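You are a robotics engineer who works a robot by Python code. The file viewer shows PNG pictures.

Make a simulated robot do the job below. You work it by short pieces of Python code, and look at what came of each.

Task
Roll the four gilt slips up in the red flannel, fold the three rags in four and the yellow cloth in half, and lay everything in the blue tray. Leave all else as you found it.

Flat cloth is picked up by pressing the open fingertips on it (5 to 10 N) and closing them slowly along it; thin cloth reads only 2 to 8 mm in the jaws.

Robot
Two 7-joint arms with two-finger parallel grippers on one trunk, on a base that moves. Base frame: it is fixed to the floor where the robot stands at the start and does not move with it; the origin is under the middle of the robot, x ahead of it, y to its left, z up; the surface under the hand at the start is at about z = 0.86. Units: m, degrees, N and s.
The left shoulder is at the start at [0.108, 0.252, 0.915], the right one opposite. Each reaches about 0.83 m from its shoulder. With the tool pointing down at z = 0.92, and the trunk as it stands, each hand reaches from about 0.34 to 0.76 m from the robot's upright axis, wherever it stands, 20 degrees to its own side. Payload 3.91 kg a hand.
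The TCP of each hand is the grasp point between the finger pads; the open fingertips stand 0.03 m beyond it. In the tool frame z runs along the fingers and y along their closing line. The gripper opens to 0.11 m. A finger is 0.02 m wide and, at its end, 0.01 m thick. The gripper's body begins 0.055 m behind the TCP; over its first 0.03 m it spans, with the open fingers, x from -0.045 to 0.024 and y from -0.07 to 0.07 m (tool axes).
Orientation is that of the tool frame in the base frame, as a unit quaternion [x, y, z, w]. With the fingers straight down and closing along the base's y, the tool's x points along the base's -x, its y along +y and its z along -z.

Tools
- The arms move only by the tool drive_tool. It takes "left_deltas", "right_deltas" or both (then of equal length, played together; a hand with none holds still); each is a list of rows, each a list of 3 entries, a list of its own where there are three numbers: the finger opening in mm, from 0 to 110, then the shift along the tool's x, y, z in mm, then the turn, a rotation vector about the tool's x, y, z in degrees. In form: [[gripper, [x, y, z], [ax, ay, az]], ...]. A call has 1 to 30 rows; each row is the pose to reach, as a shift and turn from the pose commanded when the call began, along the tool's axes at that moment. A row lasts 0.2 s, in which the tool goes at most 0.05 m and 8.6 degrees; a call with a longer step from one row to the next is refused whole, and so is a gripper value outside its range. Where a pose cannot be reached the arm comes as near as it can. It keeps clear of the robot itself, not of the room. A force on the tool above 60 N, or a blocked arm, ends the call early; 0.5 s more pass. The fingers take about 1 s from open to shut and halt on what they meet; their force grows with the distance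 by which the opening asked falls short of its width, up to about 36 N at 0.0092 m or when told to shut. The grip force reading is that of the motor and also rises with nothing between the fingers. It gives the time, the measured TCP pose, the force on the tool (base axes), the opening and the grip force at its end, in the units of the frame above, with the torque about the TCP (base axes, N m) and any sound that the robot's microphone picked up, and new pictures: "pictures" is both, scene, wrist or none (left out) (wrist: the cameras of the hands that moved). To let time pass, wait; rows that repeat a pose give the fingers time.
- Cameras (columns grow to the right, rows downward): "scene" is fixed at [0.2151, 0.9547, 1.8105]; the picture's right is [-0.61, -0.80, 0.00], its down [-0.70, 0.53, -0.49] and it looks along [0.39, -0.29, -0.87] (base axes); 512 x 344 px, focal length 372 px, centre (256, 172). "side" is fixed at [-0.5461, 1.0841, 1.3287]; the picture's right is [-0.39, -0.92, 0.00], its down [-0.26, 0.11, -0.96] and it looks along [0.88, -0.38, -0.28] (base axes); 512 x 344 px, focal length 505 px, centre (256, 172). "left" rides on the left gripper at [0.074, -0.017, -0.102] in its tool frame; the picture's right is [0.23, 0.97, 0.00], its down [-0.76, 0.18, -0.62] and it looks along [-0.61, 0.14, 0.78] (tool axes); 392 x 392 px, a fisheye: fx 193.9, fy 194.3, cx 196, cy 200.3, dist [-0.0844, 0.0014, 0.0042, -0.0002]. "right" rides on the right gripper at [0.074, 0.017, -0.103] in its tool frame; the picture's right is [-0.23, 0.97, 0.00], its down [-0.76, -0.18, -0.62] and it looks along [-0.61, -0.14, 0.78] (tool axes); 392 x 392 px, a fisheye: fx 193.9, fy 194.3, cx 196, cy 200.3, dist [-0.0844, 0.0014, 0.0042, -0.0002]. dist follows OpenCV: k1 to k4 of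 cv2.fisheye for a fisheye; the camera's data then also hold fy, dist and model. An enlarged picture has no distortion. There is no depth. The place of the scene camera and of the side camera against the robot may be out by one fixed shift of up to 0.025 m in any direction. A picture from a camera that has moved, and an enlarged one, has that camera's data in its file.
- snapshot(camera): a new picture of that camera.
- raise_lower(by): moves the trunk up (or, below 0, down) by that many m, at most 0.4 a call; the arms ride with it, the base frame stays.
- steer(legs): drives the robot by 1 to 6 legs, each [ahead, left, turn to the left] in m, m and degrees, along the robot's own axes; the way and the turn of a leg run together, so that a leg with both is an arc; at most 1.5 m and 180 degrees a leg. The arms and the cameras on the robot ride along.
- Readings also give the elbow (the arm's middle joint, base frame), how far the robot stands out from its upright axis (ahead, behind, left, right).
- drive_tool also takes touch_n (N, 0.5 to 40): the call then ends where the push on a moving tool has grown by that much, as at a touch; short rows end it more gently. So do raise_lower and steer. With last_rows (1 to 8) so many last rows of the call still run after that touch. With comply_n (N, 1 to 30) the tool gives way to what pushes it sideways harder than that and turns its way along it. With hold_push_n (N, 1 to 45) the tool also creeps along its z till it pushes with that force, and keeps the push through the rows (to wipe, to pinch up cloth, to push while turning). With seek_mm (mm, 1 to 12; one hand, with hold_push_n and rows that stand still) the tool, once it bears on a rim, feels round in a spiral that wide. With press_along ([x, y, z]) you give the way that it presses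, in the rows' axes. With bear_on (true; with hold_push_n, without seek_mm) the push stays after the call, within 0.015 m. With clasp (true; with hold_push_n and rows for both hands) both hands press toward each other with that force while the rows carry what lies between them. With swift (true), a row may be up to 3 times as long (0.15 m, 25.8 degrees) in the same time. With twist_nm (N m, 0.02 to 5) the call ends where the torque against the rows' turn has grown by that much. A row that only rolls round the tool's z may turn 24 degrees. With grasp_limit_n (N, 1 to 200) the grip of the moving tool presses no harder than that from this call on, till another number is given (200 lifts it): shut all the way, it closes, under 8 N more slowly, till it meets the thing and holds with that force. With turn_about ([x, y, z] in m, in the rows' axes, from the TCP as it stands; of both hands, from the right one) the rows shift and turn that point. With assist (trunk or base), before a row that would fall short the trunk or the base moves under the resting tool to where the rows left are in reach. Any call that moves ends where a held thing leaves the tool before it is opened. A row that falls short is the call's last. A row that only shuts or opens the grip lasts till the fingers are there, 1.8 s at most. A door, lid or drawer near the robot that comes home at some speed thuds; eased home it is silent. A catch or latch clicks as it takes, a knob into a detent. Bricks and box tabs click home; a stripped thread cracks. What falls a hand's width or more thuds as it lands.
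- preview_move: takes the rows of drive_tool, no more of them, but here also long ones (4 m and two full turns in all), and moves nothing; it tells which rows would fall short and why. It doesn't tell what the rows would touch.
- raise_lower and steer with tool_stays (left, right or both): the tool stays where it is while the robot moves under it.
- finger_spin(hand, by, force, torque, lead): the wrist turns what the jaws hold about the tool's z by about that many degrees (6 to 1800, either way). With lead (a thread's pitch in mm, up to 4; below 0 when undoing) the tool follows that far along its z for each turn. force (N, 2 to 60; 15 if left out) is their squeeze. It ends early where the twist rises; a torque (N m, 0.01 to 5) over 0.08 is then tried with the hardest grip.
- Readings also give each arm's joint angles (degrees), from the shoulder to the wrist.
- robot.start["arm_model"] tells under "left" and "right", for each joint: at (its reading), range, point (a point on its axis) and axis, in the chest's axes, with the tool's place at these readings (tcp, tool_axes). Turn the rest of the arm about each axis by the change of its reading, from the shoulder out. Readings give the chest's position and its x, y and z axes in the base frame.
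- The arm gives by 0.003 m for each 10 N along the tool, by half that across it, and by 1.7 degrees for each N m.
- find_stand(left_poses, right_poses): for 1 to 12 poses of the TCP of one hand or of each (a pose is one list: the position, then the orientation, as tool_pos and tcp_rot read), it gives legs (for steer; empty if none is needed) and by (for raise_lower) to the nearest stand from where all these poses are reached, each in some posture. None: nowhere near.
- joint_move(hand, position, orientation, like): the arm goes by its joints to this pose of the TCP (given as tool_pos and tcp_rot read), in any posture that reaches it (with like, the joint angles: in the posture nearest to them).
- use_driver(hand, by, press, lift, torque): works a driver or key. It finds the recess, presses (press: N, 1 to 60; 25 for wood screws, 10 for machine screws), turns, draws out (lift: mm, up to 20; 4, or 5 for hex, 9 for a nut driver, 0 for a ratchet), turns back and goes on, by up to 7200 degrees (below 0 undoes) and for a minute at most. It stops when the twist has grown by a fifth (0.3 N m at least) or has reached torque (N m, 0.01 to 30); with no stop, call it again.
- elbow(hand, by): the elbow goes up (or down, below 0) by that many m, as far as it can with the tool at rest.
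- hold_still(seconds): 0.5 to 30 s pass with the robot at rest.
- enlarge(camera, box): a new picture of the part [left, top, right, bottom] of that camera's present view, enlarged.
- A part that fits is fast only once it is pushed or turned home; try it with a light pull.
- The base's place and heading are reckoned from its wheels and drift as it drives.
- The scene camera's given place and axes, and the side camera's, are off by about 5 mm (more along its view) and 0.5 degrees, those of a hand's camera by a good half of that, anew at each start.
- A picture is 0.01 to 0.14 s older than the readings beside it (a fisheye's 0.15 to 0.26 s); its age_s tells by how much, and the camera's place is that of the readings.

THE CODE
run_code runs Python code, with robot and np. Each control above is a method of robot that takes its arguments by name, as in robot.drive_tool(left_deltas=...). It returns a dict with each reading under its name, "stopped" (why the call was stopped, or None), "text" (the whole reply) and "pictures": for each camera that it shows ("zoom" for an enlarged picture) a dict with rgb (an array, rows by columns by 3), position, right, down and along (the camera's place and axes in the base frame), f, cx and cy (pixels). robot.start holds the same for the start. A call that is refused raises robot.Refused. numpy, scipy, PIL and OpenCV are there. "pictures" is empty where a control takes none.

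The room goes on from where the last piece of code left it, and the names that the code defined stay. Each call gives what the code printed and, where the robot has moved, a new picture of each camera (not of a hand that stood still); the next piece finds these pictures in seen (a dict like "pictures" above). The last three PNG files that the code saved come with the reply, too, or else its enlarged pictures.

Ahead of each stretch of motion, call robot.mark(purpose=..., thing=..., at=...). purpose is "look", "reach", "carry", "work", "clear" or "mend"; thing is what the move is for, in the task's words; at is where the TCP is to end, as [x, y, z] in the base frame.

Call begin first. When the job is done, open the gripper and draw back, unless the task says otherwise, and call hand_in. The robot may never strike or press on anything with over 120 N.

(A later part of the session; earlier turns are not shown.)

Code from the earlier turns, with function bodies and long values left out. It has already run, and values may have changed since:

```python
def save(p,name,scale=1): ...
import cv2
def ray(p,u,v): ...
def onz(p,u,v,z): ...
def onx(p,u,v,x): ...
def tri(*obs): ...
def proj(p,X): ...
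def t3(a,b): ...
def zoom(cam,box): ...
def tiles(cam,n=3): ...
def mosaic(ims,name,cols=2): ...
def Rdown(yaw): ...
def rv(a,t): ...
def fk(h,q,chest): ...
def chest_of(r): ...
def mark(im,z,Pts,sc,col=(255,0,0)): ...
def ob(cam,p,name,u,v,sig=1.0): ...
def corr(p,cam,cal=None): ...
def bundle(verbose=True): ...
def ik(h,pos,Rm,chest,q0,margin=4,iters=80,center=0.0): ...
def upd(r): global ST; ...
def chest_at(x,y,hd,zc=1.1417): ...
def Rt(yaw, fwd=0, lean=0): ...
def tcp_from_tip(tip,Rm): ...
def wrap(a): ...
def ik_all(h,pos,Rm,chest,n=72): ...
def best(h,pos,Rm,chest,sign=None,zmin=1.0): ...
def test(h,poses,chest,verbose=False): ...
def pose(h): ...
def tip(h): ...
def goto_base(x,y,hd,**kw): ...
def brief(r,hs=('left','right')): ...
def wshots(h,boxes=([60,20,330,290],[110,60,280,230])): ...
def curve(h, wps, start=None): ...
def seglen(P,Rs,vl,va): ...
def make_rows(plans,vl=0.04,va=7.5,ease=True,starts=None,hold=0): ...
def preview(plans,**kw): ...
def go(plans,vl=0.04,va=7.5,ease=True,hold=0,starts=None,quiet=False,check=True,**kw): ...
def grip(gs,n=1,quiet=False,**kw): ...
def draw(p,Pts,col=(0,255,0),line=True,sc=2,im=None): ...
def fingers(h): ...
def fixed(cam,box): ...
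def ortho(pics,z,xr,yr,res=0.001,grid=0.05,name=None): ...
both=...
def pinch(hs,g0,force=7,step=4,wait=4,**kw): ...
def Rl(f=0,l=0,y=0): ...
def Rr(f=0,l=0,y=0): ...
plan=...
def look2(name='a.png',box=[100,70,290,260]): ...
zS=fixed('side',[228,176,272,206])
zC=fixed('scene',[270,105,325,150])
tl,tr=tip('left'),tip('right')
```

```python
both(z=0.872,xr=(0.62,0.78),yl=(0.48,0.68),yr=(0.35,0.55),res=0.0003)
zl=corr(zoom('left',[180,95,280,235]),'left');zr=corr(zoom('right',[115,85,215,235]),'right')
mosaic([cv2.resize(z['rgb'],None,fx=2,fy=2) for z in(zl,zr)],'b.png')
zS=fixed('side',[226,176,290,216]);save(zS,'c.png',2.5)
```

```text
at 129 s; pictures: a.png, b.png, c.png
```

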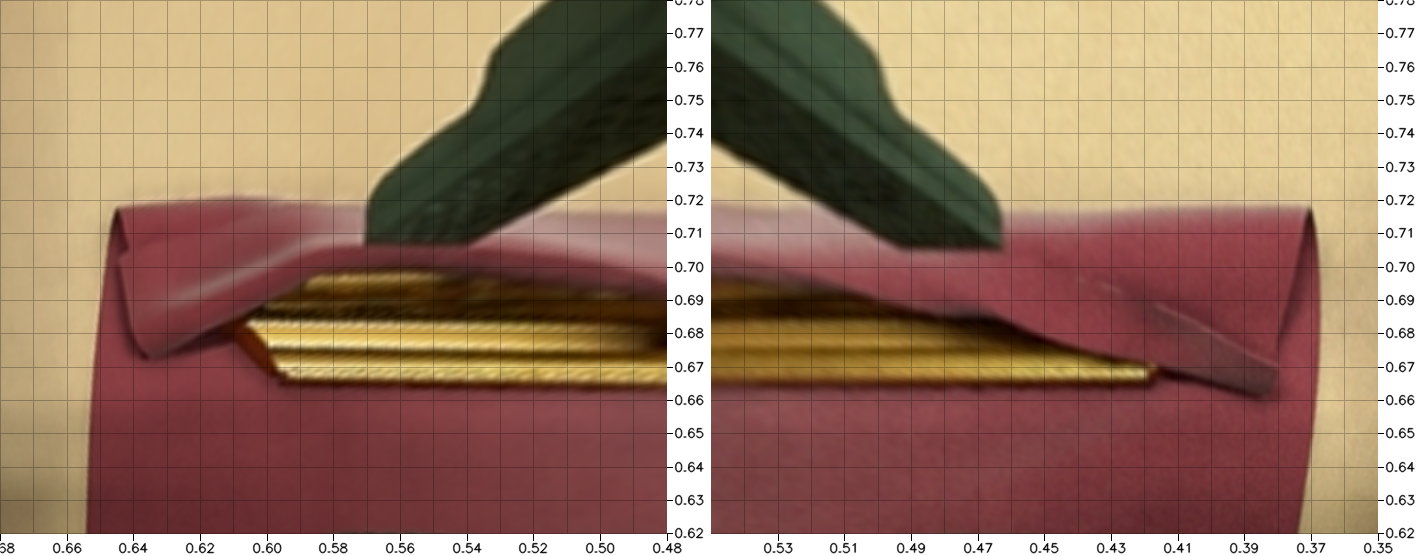

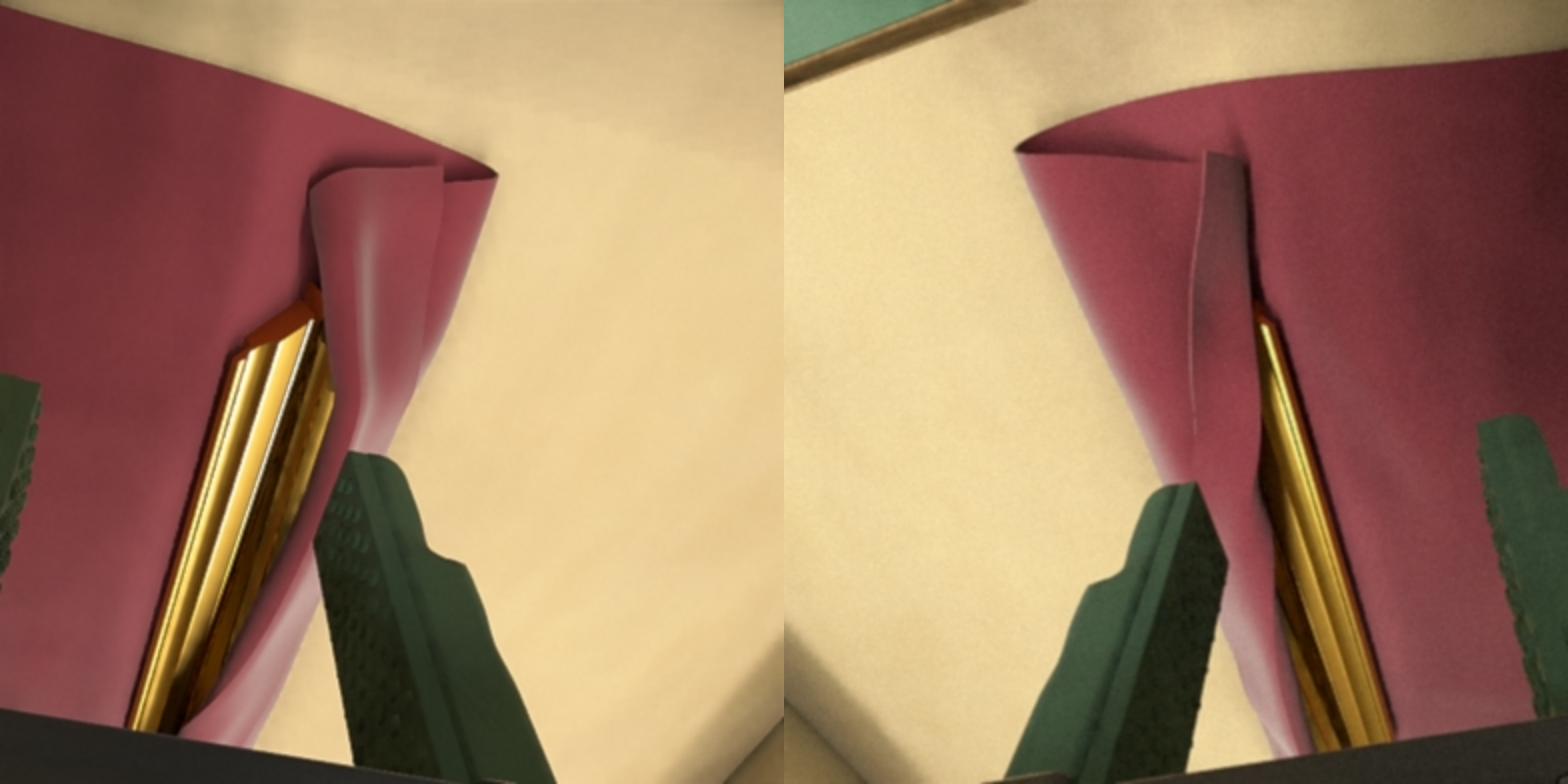

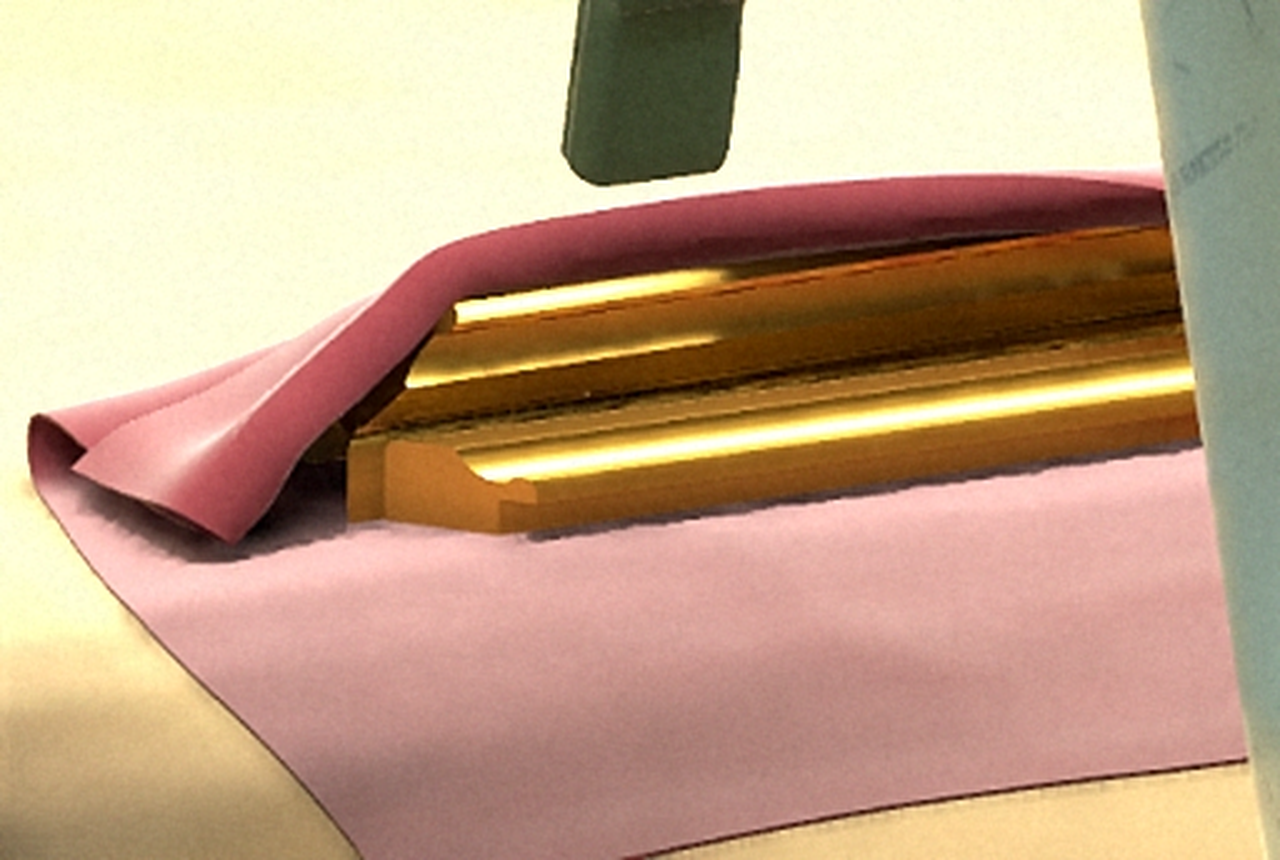

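```python
for n,(u,v),x in [('near foot',(530,538),0.665),('near foot2',(1190,445),0.665),('C top',(420,442),0.679),('A top L',(455,303),0.693),('A top mid',(1150,228),0.693),('sil L',(460,240),0.705),('sil',(700,193),0.705),('sil2',(950,173),0.705),('sil3',(1160,168),0.705),('ridge low',(700,262),0.697),('hem corner',(73,469),0.703),('ridge end',(233,542),0.673),('fold top',(40,413),0.714)]:
    print(n,onx(zS,u/2.5,v/2.5,x))
print('hem corner',tri((zS,73/2.5,469/2.5),(zl,443/2,167/2)),'ridge end',tri((zS,233/2.5,542/2.5),(zl,311/2,185/2)),'C end',tri((zS,500/2.5,533/2.5),(zl,228/2,360/2)))
zl2_=corr(zoom('left',[195,150,255,240]),'left');zr2_=corr(zoom('right',[145,140,205,240]),'right')
mosaic([cv2.resize(z['rgb'],None,fx=2,fy=2) for z in(zl2_,zr2_)],'b.png')
```

```text
near foot [0.665  0.595  0.8588]
near foot2 [0.665  0.4944 0.8587]
C top [0.679  0.6055 0.8696]
A top L [0.693  0.5945 0.884 ]
A top mid [0.693  0.4873 0.8815]
sil L [0.705  0.5888 0.8889]
sil [0.705  0.5522 0.8912]
sil2 [0.705  0.5132 0.8894]
sil3 [0.705  0.4799 0.886 ]
ridge low [0.697  0.5556 0.8839]
hem corner [0.703  0.6474 0.8637]
ridge end [0.673  0.6354 0.8612]
fold top [0.714  0.6481 0.8685]
hem corner (array([0.7103, 0.6436, 0.8607]), [0.001, 0.001]) ridge end (array([0.6786, 0.6331, 0.8591]), [0.0001, 0.0001]) C end (array([0.6706, 0.5924, 0.8587]), [0.0045, 0.0045])
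at 129 s; pictures: b.png
```

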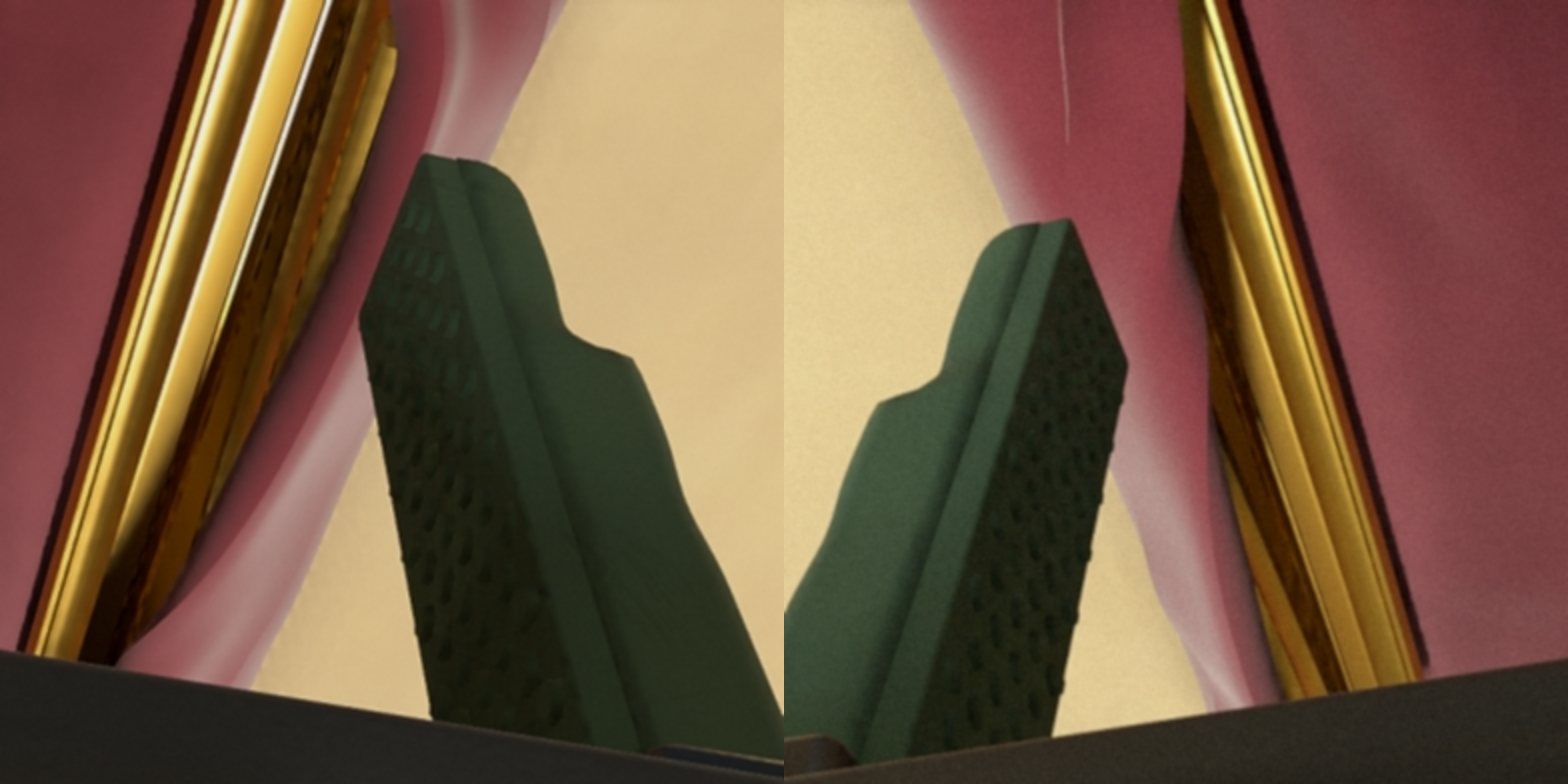

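```python
robot.mark(purpose='mend',thing='red flannel',at=[0.69,0.52,0.895])
G=70;hw=(G+3.5)/2000
plan={'left':[([0.685,0.578,0.925],Rl(4,6),G),([0.735-hw,0.574,0.892],Rl(0,7),G)],'right':[([0.685,0.458,0.925],Rr(4,-6),G),([0.735-hw,0.462,0.895],Rr(0,-7),G)]}
if 'every row' in preview(plan):
    r=go(plan,vl=0.02,va=6)
    both(z=0.872,xr=(0.62,0.78),yl=(0.48,0.68),yr=(0.35,0.55),res=0.0003);look2('b.png',[110,70,290,250])
```

```text
preview 4 rows: every row is in reach
left tip [0.6984 0.5739 0.8911] w 68.4 gf 0.1 F [0.3, 0.2, 0.0] q [ 97  27 -86 102  80 -83 -16] elb [0.59 0.89 1.12]
right tip [0.6984 0.4615 0.8944] w 71.0 gf 0.1 F [0.0, -0.4, -0.1] q [105  25 -95 101  85 -77 -13] elb [0.6  0.14 1.15]
  | left joints allow a turn about the tool's z of: [150.0, -190.0]
  | right joints allow a turn about the tool's z of: [200.0, -150.0]
at 131 s; pictures: scene, right, left, side, a.png, b.png
```

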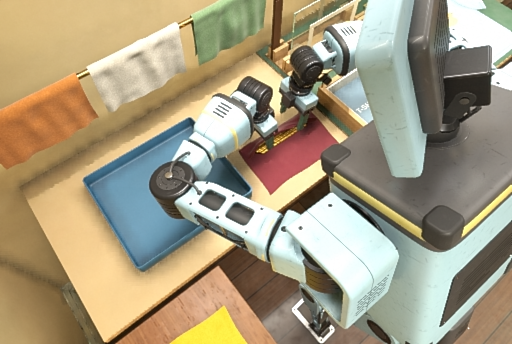

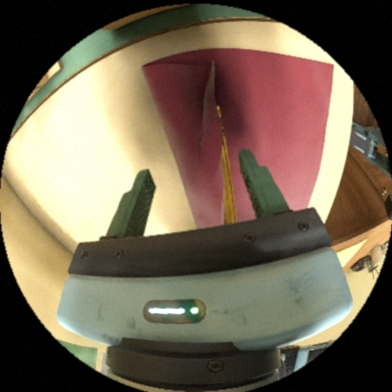

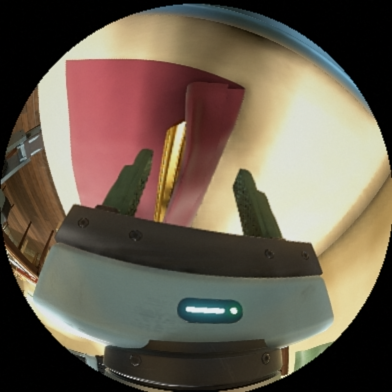

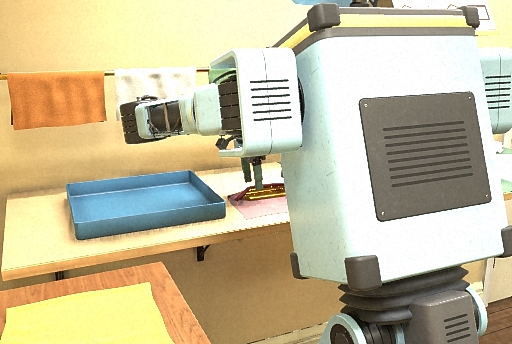

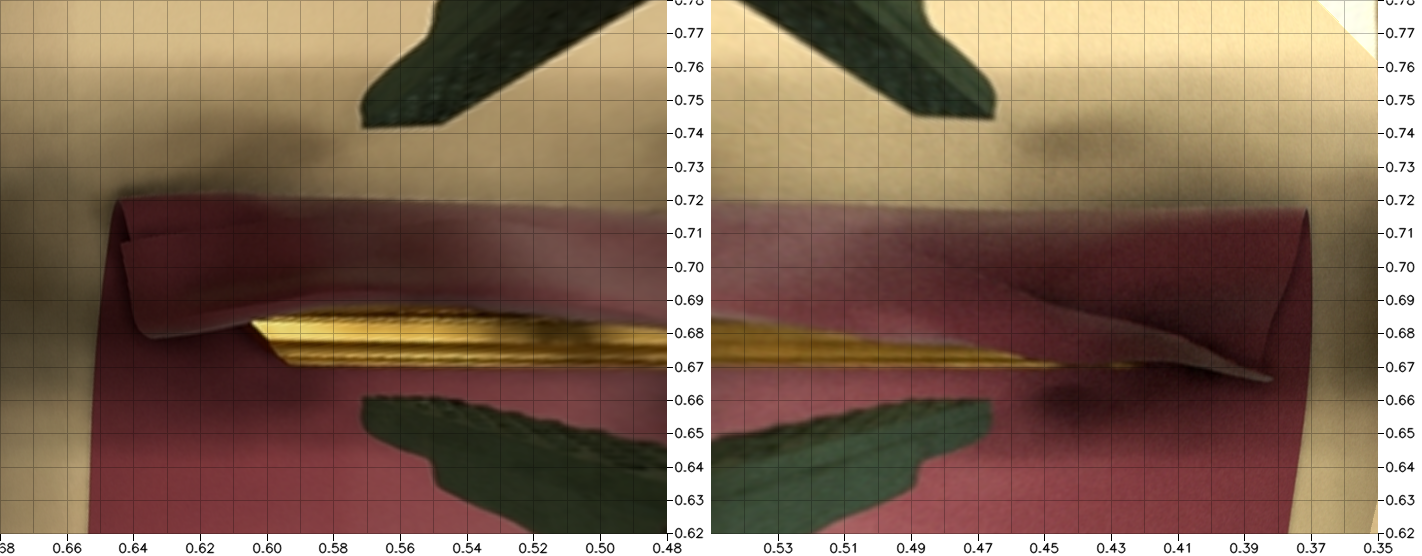

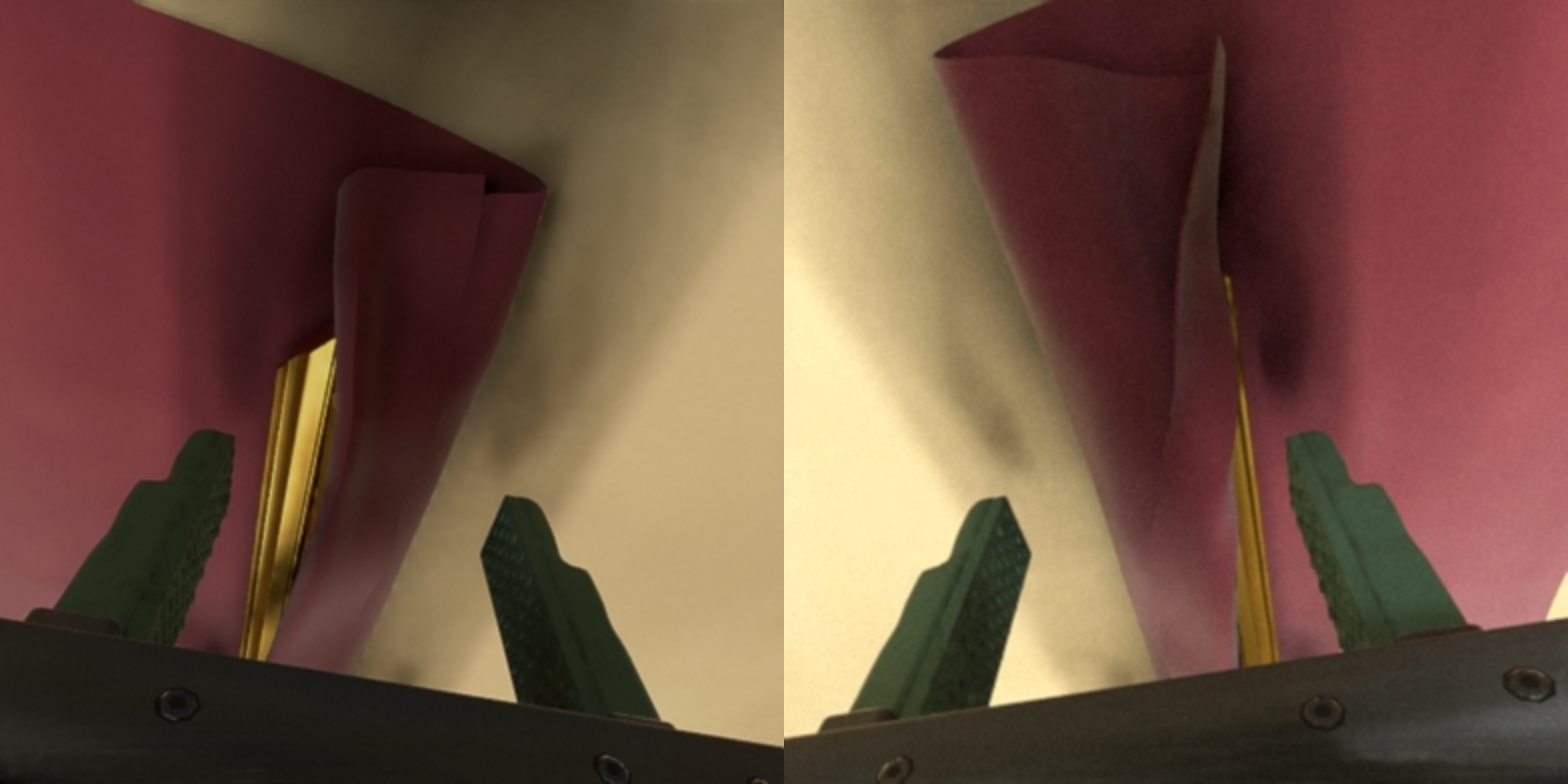

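```python
r=upd(robot.hold_still(seconds=6))
both(z=0.878,xr=(0.62,0.78),yl=(0.48,0.68),yr=(0.35,0.55),res=0.0003)
def enh(im,g=0.6):
    a=im.astype(np.float32)/255;a=a**g;lab=cv2.cvtColor((a*255).astype(np.uint8),cv2.COLOR_RGB2LAB);lab[...,0]=cv2.createCLAHE(3,(4,4)).apply(lab[...,0]);return cv2.cvtColor(lab,cv2.COLOR_LAB2RGB)
def look2(name='a.png',box=[100,70,290,260],e=True):
    mosaic([(enh if e else (lambda x:x))(cv2.resize(zoom(h,box)['rgb'],None,fx=2,fy=2,interpolation=cv2.INTER_CUBIC)) for h in('left','right')],name)
look2('b.png',[110,70,290,250])
```

```text
at 137 s; pictures: scene, side, a.png, b.png
```

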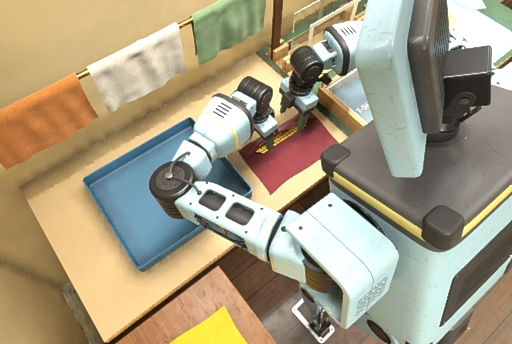

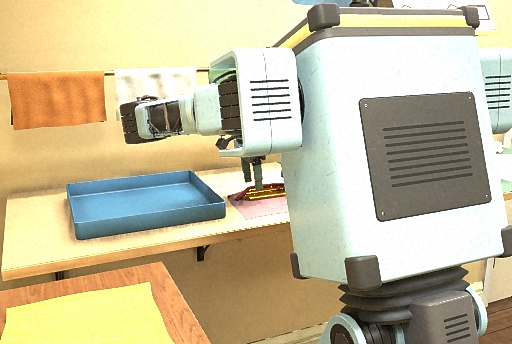

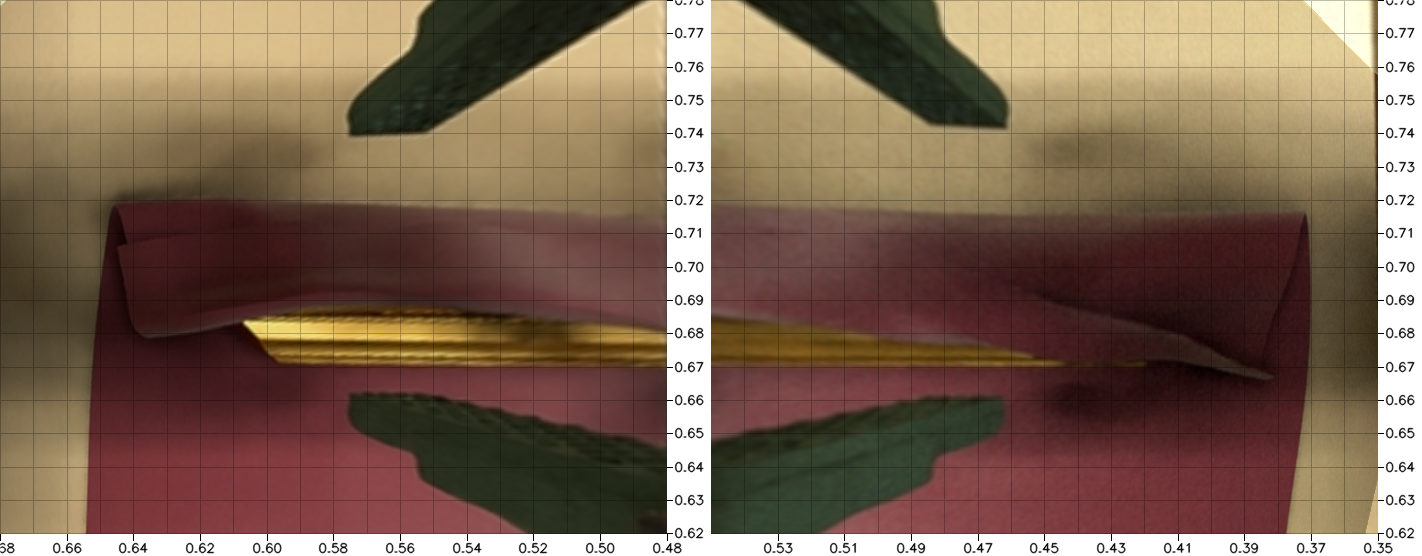

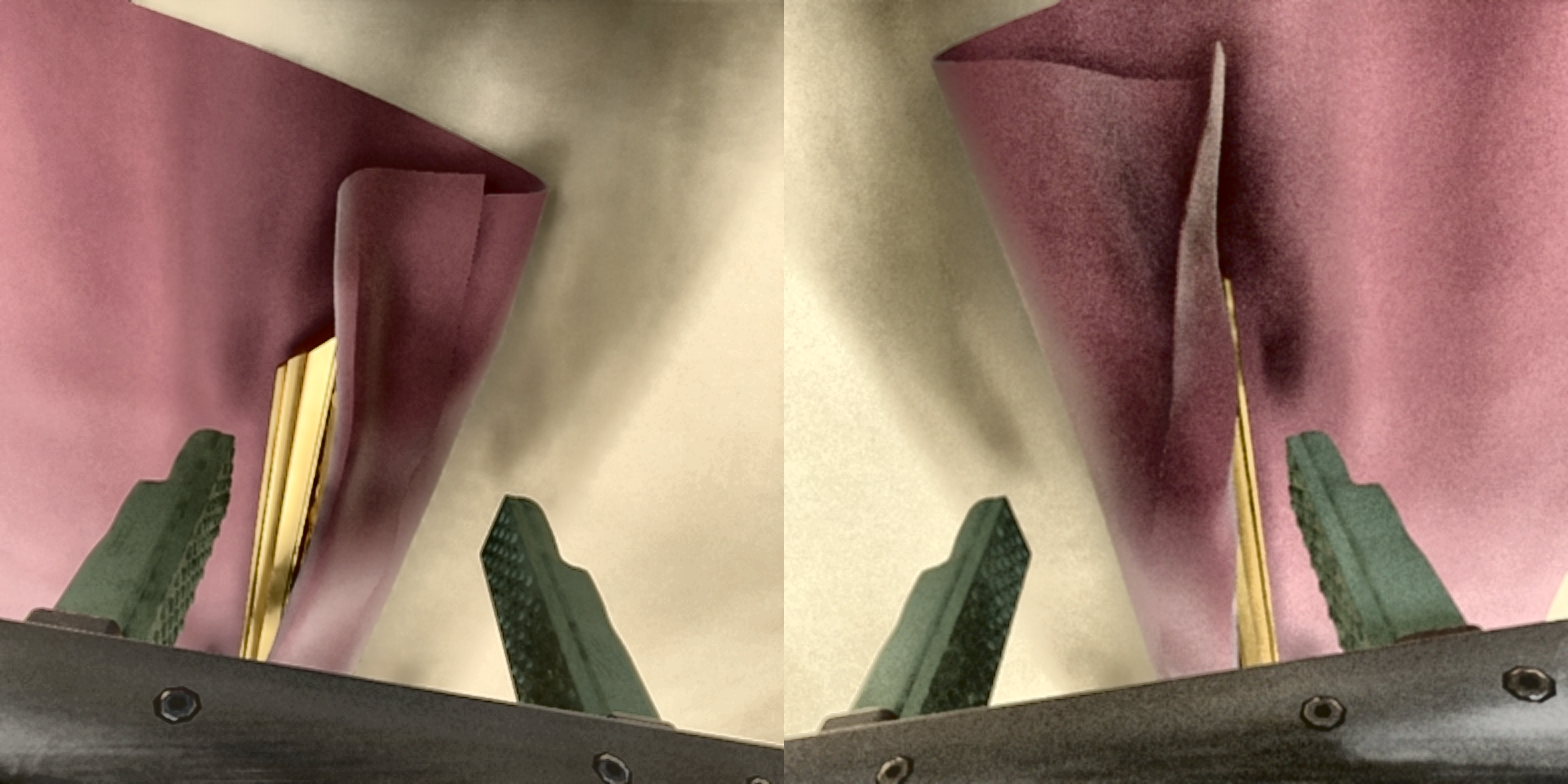

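```python
pl=[(0.724,0.868),(0.714,0.872),(0.7065,0.881),(0.698,0.886),(0.685,0.8855),(0.670,0.879),(0.655,0.870),(0.642,0.872)]
pr=[(0.724,0.874),(0.713,0.877),(0.705,0.884),(0.695,0.8875),(0.681,0.886),(0.666,0.881),(0.652,0.873),(0.640,0.875)]
plan={'left':[([x-0.036,0.574,z],Rl(0,7),G) for x,z in pl],'right':[([x-0.0372,0.462,z],Rr(0,-7),G) for x,z in pr]}
r=go(plan,vl=0.006,touch_n=8)
both(z=0.872,xr=(0.6,0.76),yl=(0.48,0.68),yr=(0.35,0.55),res=0.0003);look2('b.png',[110,60,300,250]);save(zoom('side',[215,165,295,225]),'c.png',2)
```

```text
STOPPED stopped in row 18 (left hand): the force on the tool changed by as much as was asked; the commanded pose now lies on the row's line, as far along as the tool got
left tip [0.6357 0.5739 0.8816] w 68.4 gf 0.1 F [0.6, 0.0, 1.9] q [ 96  30 -88 116  75 -83  -5] elb [0.58 0.9  1.11]
right tip [0.628  0.4622 0.8811] w 71.0 gf 0.1 F [0.0, -0.3, 0.5] q [103  28 -97 115  80 -76  -1] elb [0.59 0.13 1.14]
  | left joints allow a turn about the tool's z of: [170.0, -190.0]
  | right joints allow a turn about the tool's z of: [190.0, -170.0]
  | stopped in row 18 (left hand): the force on the tool changed by as much as was asked; the commanded pose now lies on the row's line, as far along as the tool got
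at 142 s; pictures: scene, right, left, side, a.png, b.png, c.png
```

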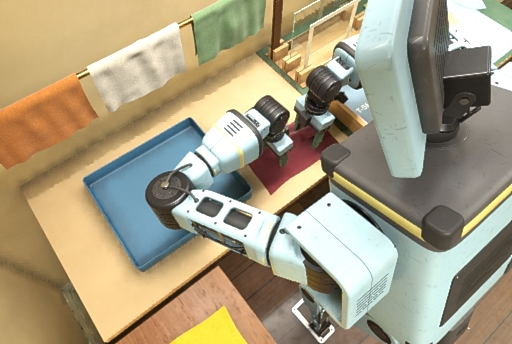

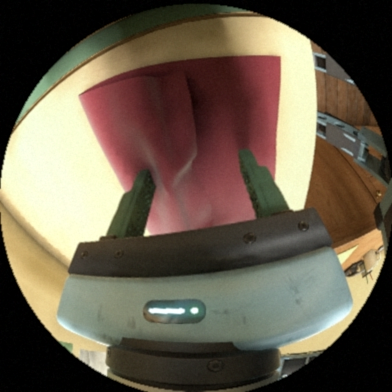

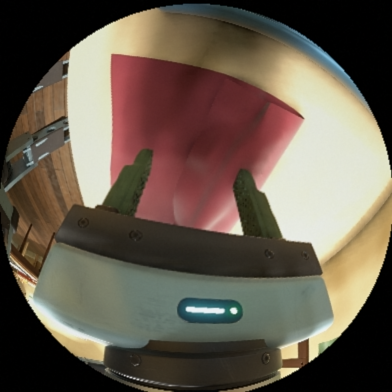

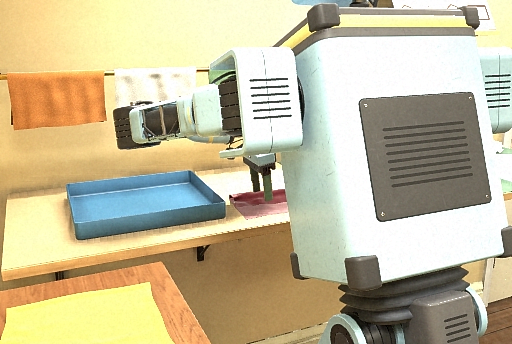

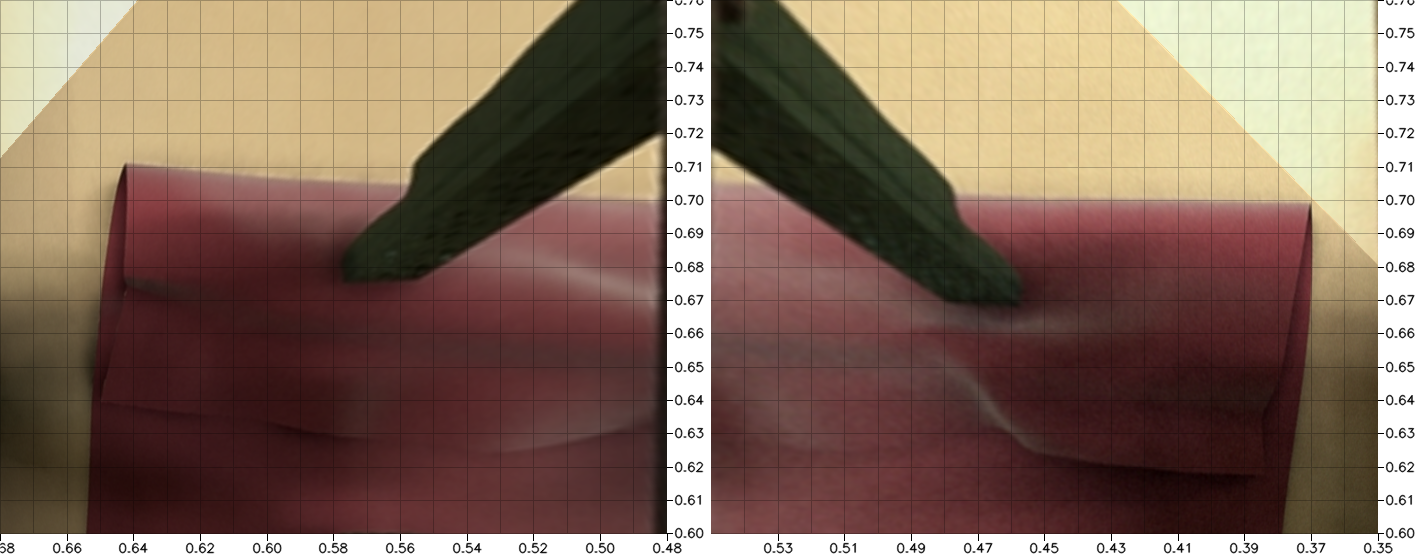

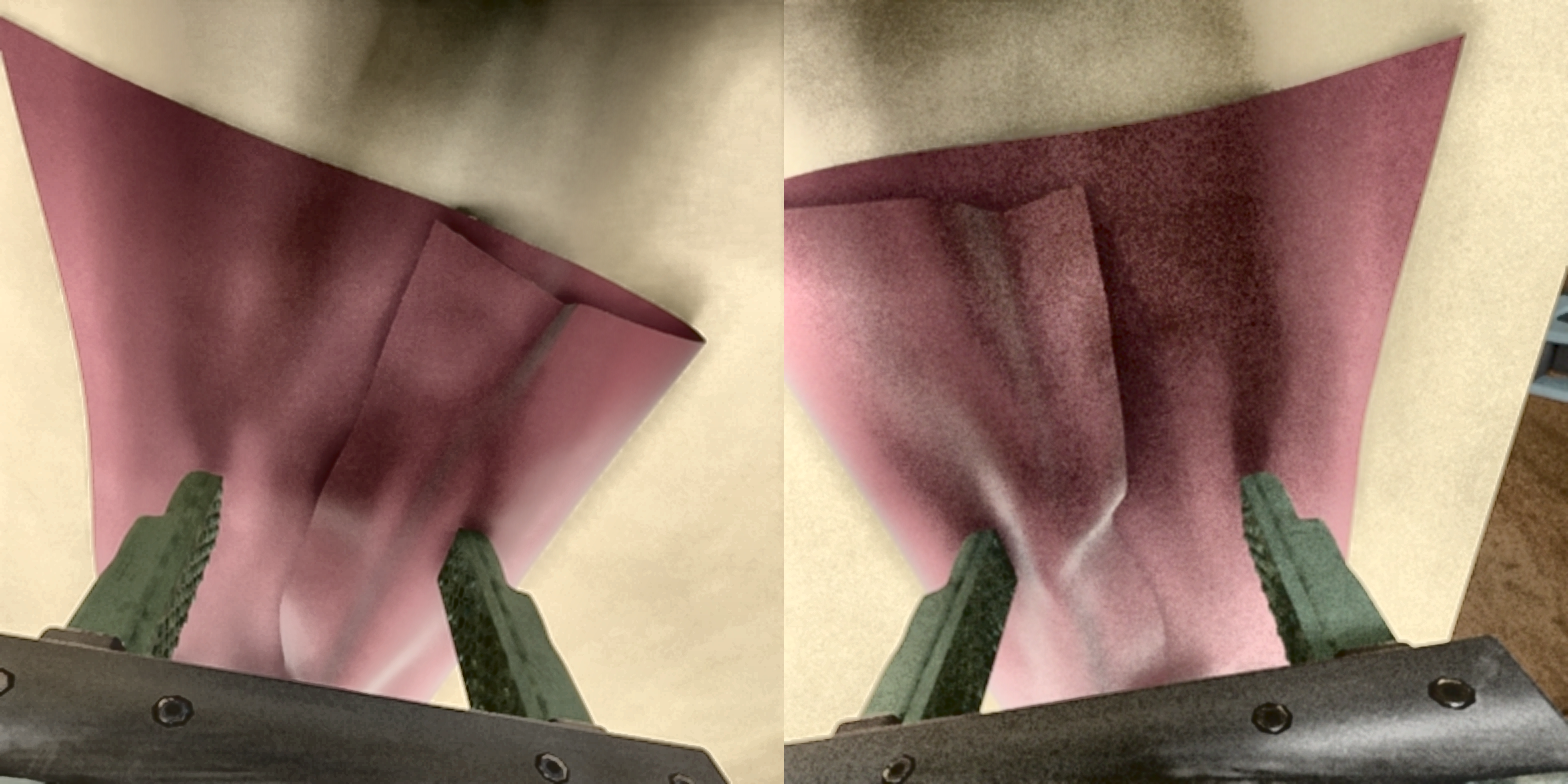

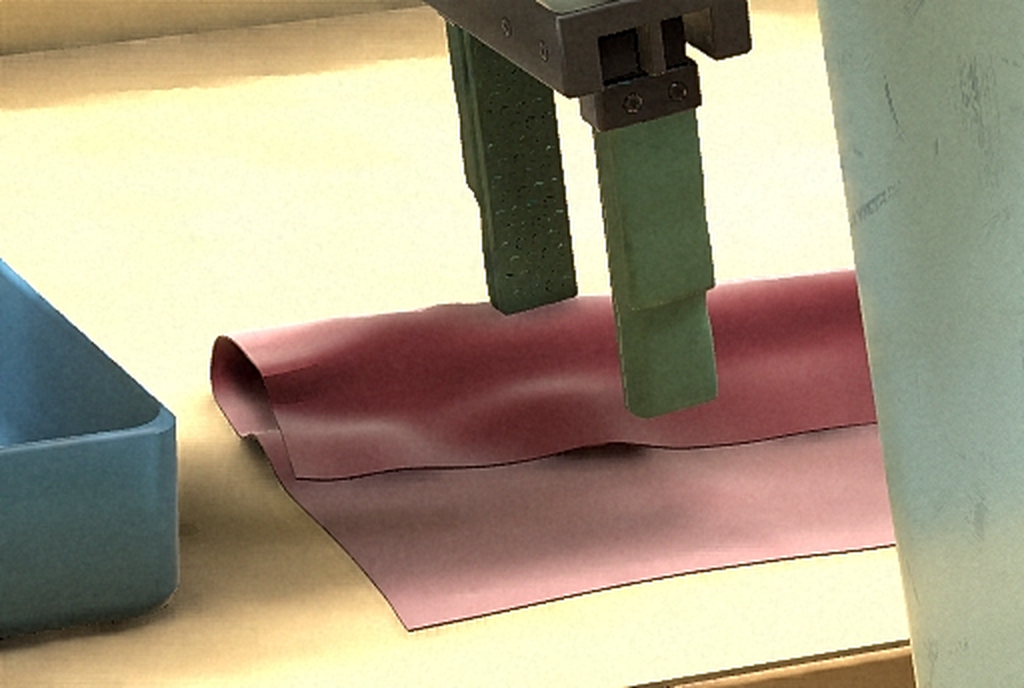

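```python
robot.mark(purpose='work',thing='red flannel',at=[0.67,0.52,0.91])
tl,tr=tip('left'),tip('right')
r=go({'left':[(tl+[0.02,0,0.0005],Rl(0,7),G)],'right':[(tr+[0.003,0,-0.001],Rr(0,-7),G),(tr+[0.022,0,0.0],Rr(0,-7),G)][1:]},vl=0.005,touch_n=8)
both(z=0.868,xr=(0.6,0.76),yl=(0.48,0.68),yr=(0.35,0.55),res=0.0003);look2('b.png',[110,60,300,250]);save(zoom('side',[215,165,295,225]),'c.png',2)
```

```text
left tip [0.6559 0.574  0.8799] w 68.4 gf 0.0 F [0.3, 0.0, 0.3] q [ 96  29 -88 110  77 -83  -9] elb [0.58 0.9  1.11]
right tip [0.65   0.4622 0.8813] w 71.0 gf 0.0 F [-0.1, -0.4, 0.0] q [103  27 -97 111  80 -76  -5] elb [0.59 0.13 1.14]
  | left joints allow a turn about the tool's z of: [160.0, -190.0]
  | right joints allow a turn about the tool's z of: [180.0, -160.0]
at 144 s; pictures: scene, right, left, side, a.png, b.png, c.png
```

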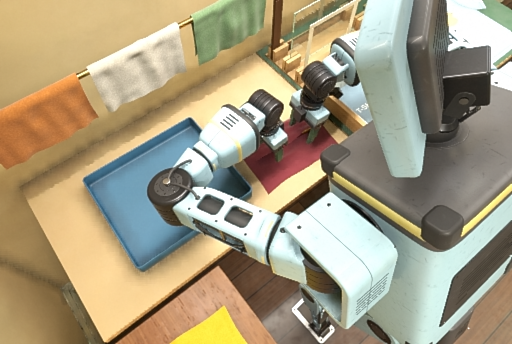

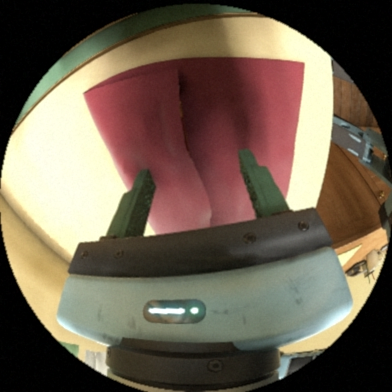

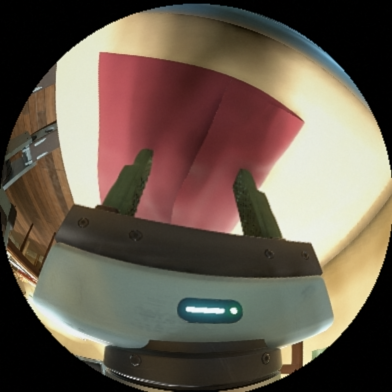

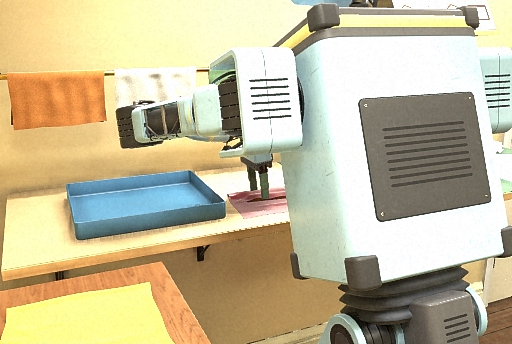

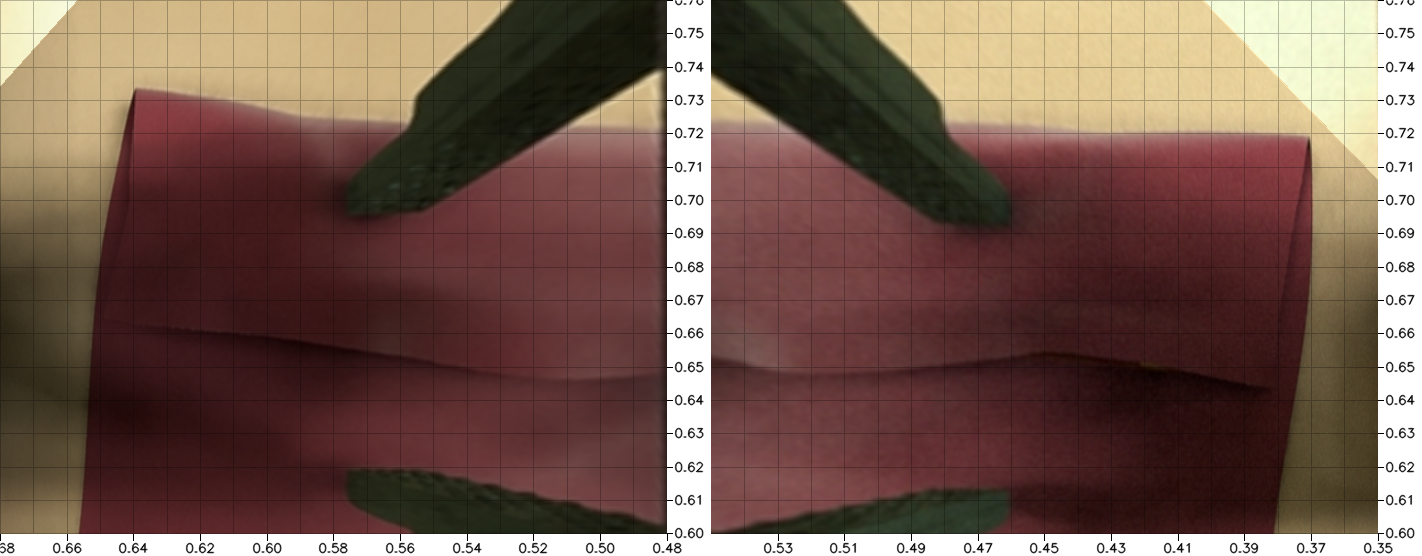

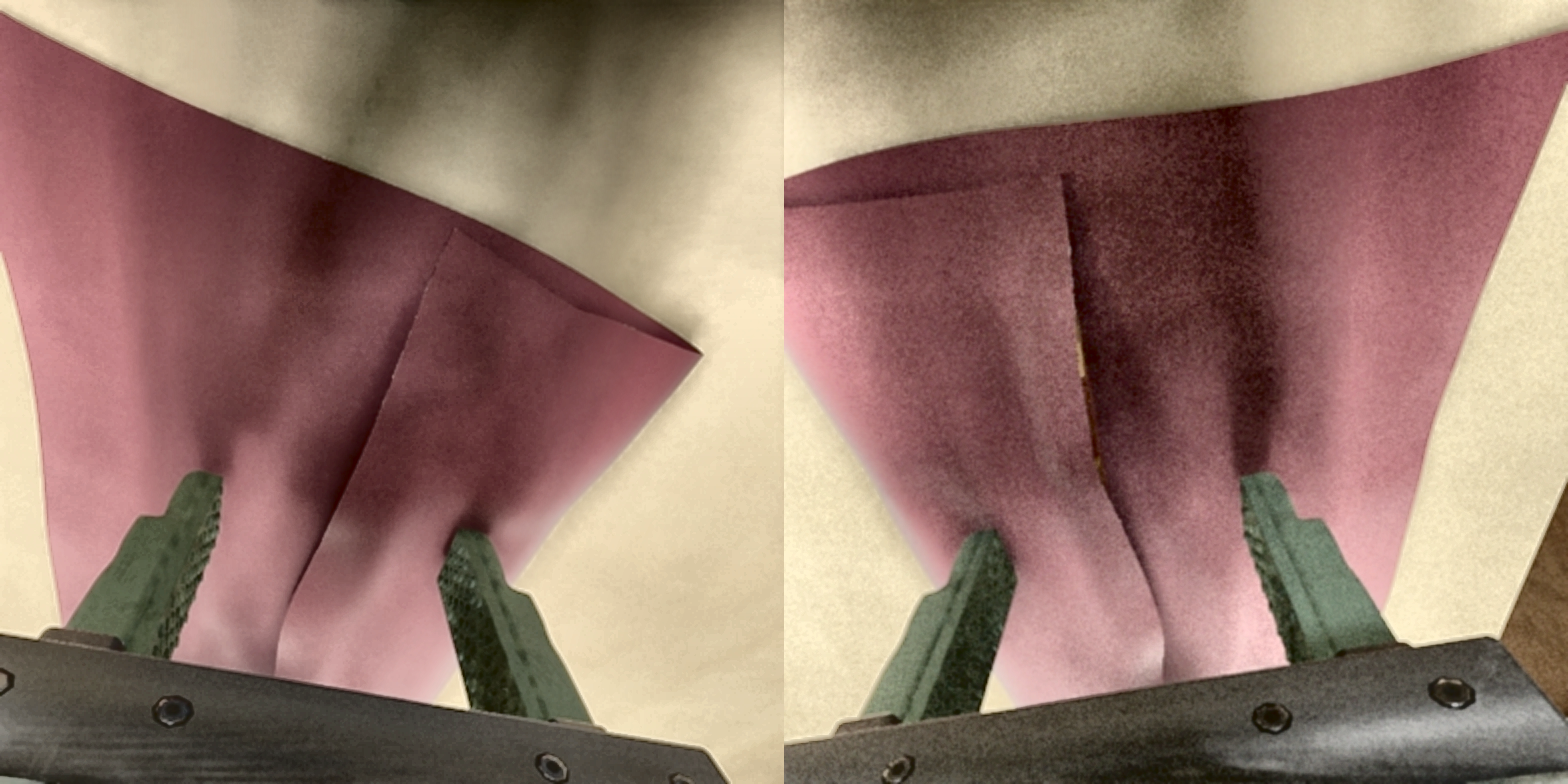

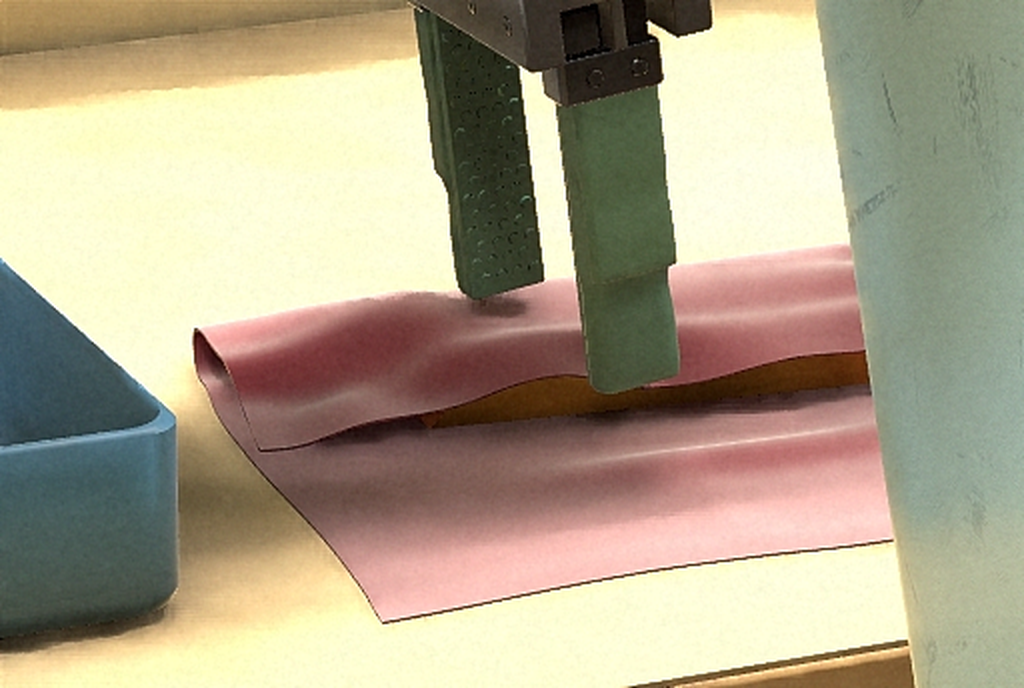

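```python
tl,tr=tip('left'),tip('right')
ZL,ZR=0.856,0.860   # bench as each arm reckons it here
go({'left':[(tl+[0.008,0,0.010],Rl(0,7),76),([0.688,0.574,0.888],Rl(0,6),84),([0.689,0.574,ZL+0.0065],Rl(0,6),84)],
    'right':[(tr+[0.010,0,0.011],Rr(0,-7),76),([0.686,0.448,0.892],Rr(0,-6),84),([0.686,0.448,ZR+0.0065],Rr(0,-6),84)]},vl=0.012,quiet=True)
r=go({'left':[([0.6865,0.574,ZL+0.0065],Rl(0,6),64),([0.697,0.574,ZL+0.0065],Rl(0,6),42)],'right':[([0.6845,0.448,ZR+0.0065],Rr(0,-6),64),([0.695,0.448,ZR+0.0065],Rr(0,-6),42)]},vl=0.0025,grasp_limit_n=10,hold=2)
both(z=0.868,xr=(0.54,0.76),yl=(0.48,0.68),yr=(0.35,0.55),res=0.0003);look2('b.png',[110,60,300,250]);save(zoom('side',[215,165,295,225]),'c.png',2)
```

```text
left tip [0.6971 0.5736 0.8627] w 41.8 gf 0.1 F [0.1, 0.0, 0.2] q [ 95  26 -88 101  76 -82 -16] elb [0.59 0.88 1.1 ]
right tip [0.6948 0.4475 0.8668] w 41.1 gf 0.2 F [0.1, -0.1, 0.2] q [103  26 -97 102  82 -75 -14] elb [0.6  0.14 1.14]
  | left joints allow a turn about the tool's z of: [150.0, -200.0]
  | right joints allow a turn about the tool's z of: [190.0, -150.0]
at 149 s; pictures: scene, right, left, side, a.png, b.png, c.png
```

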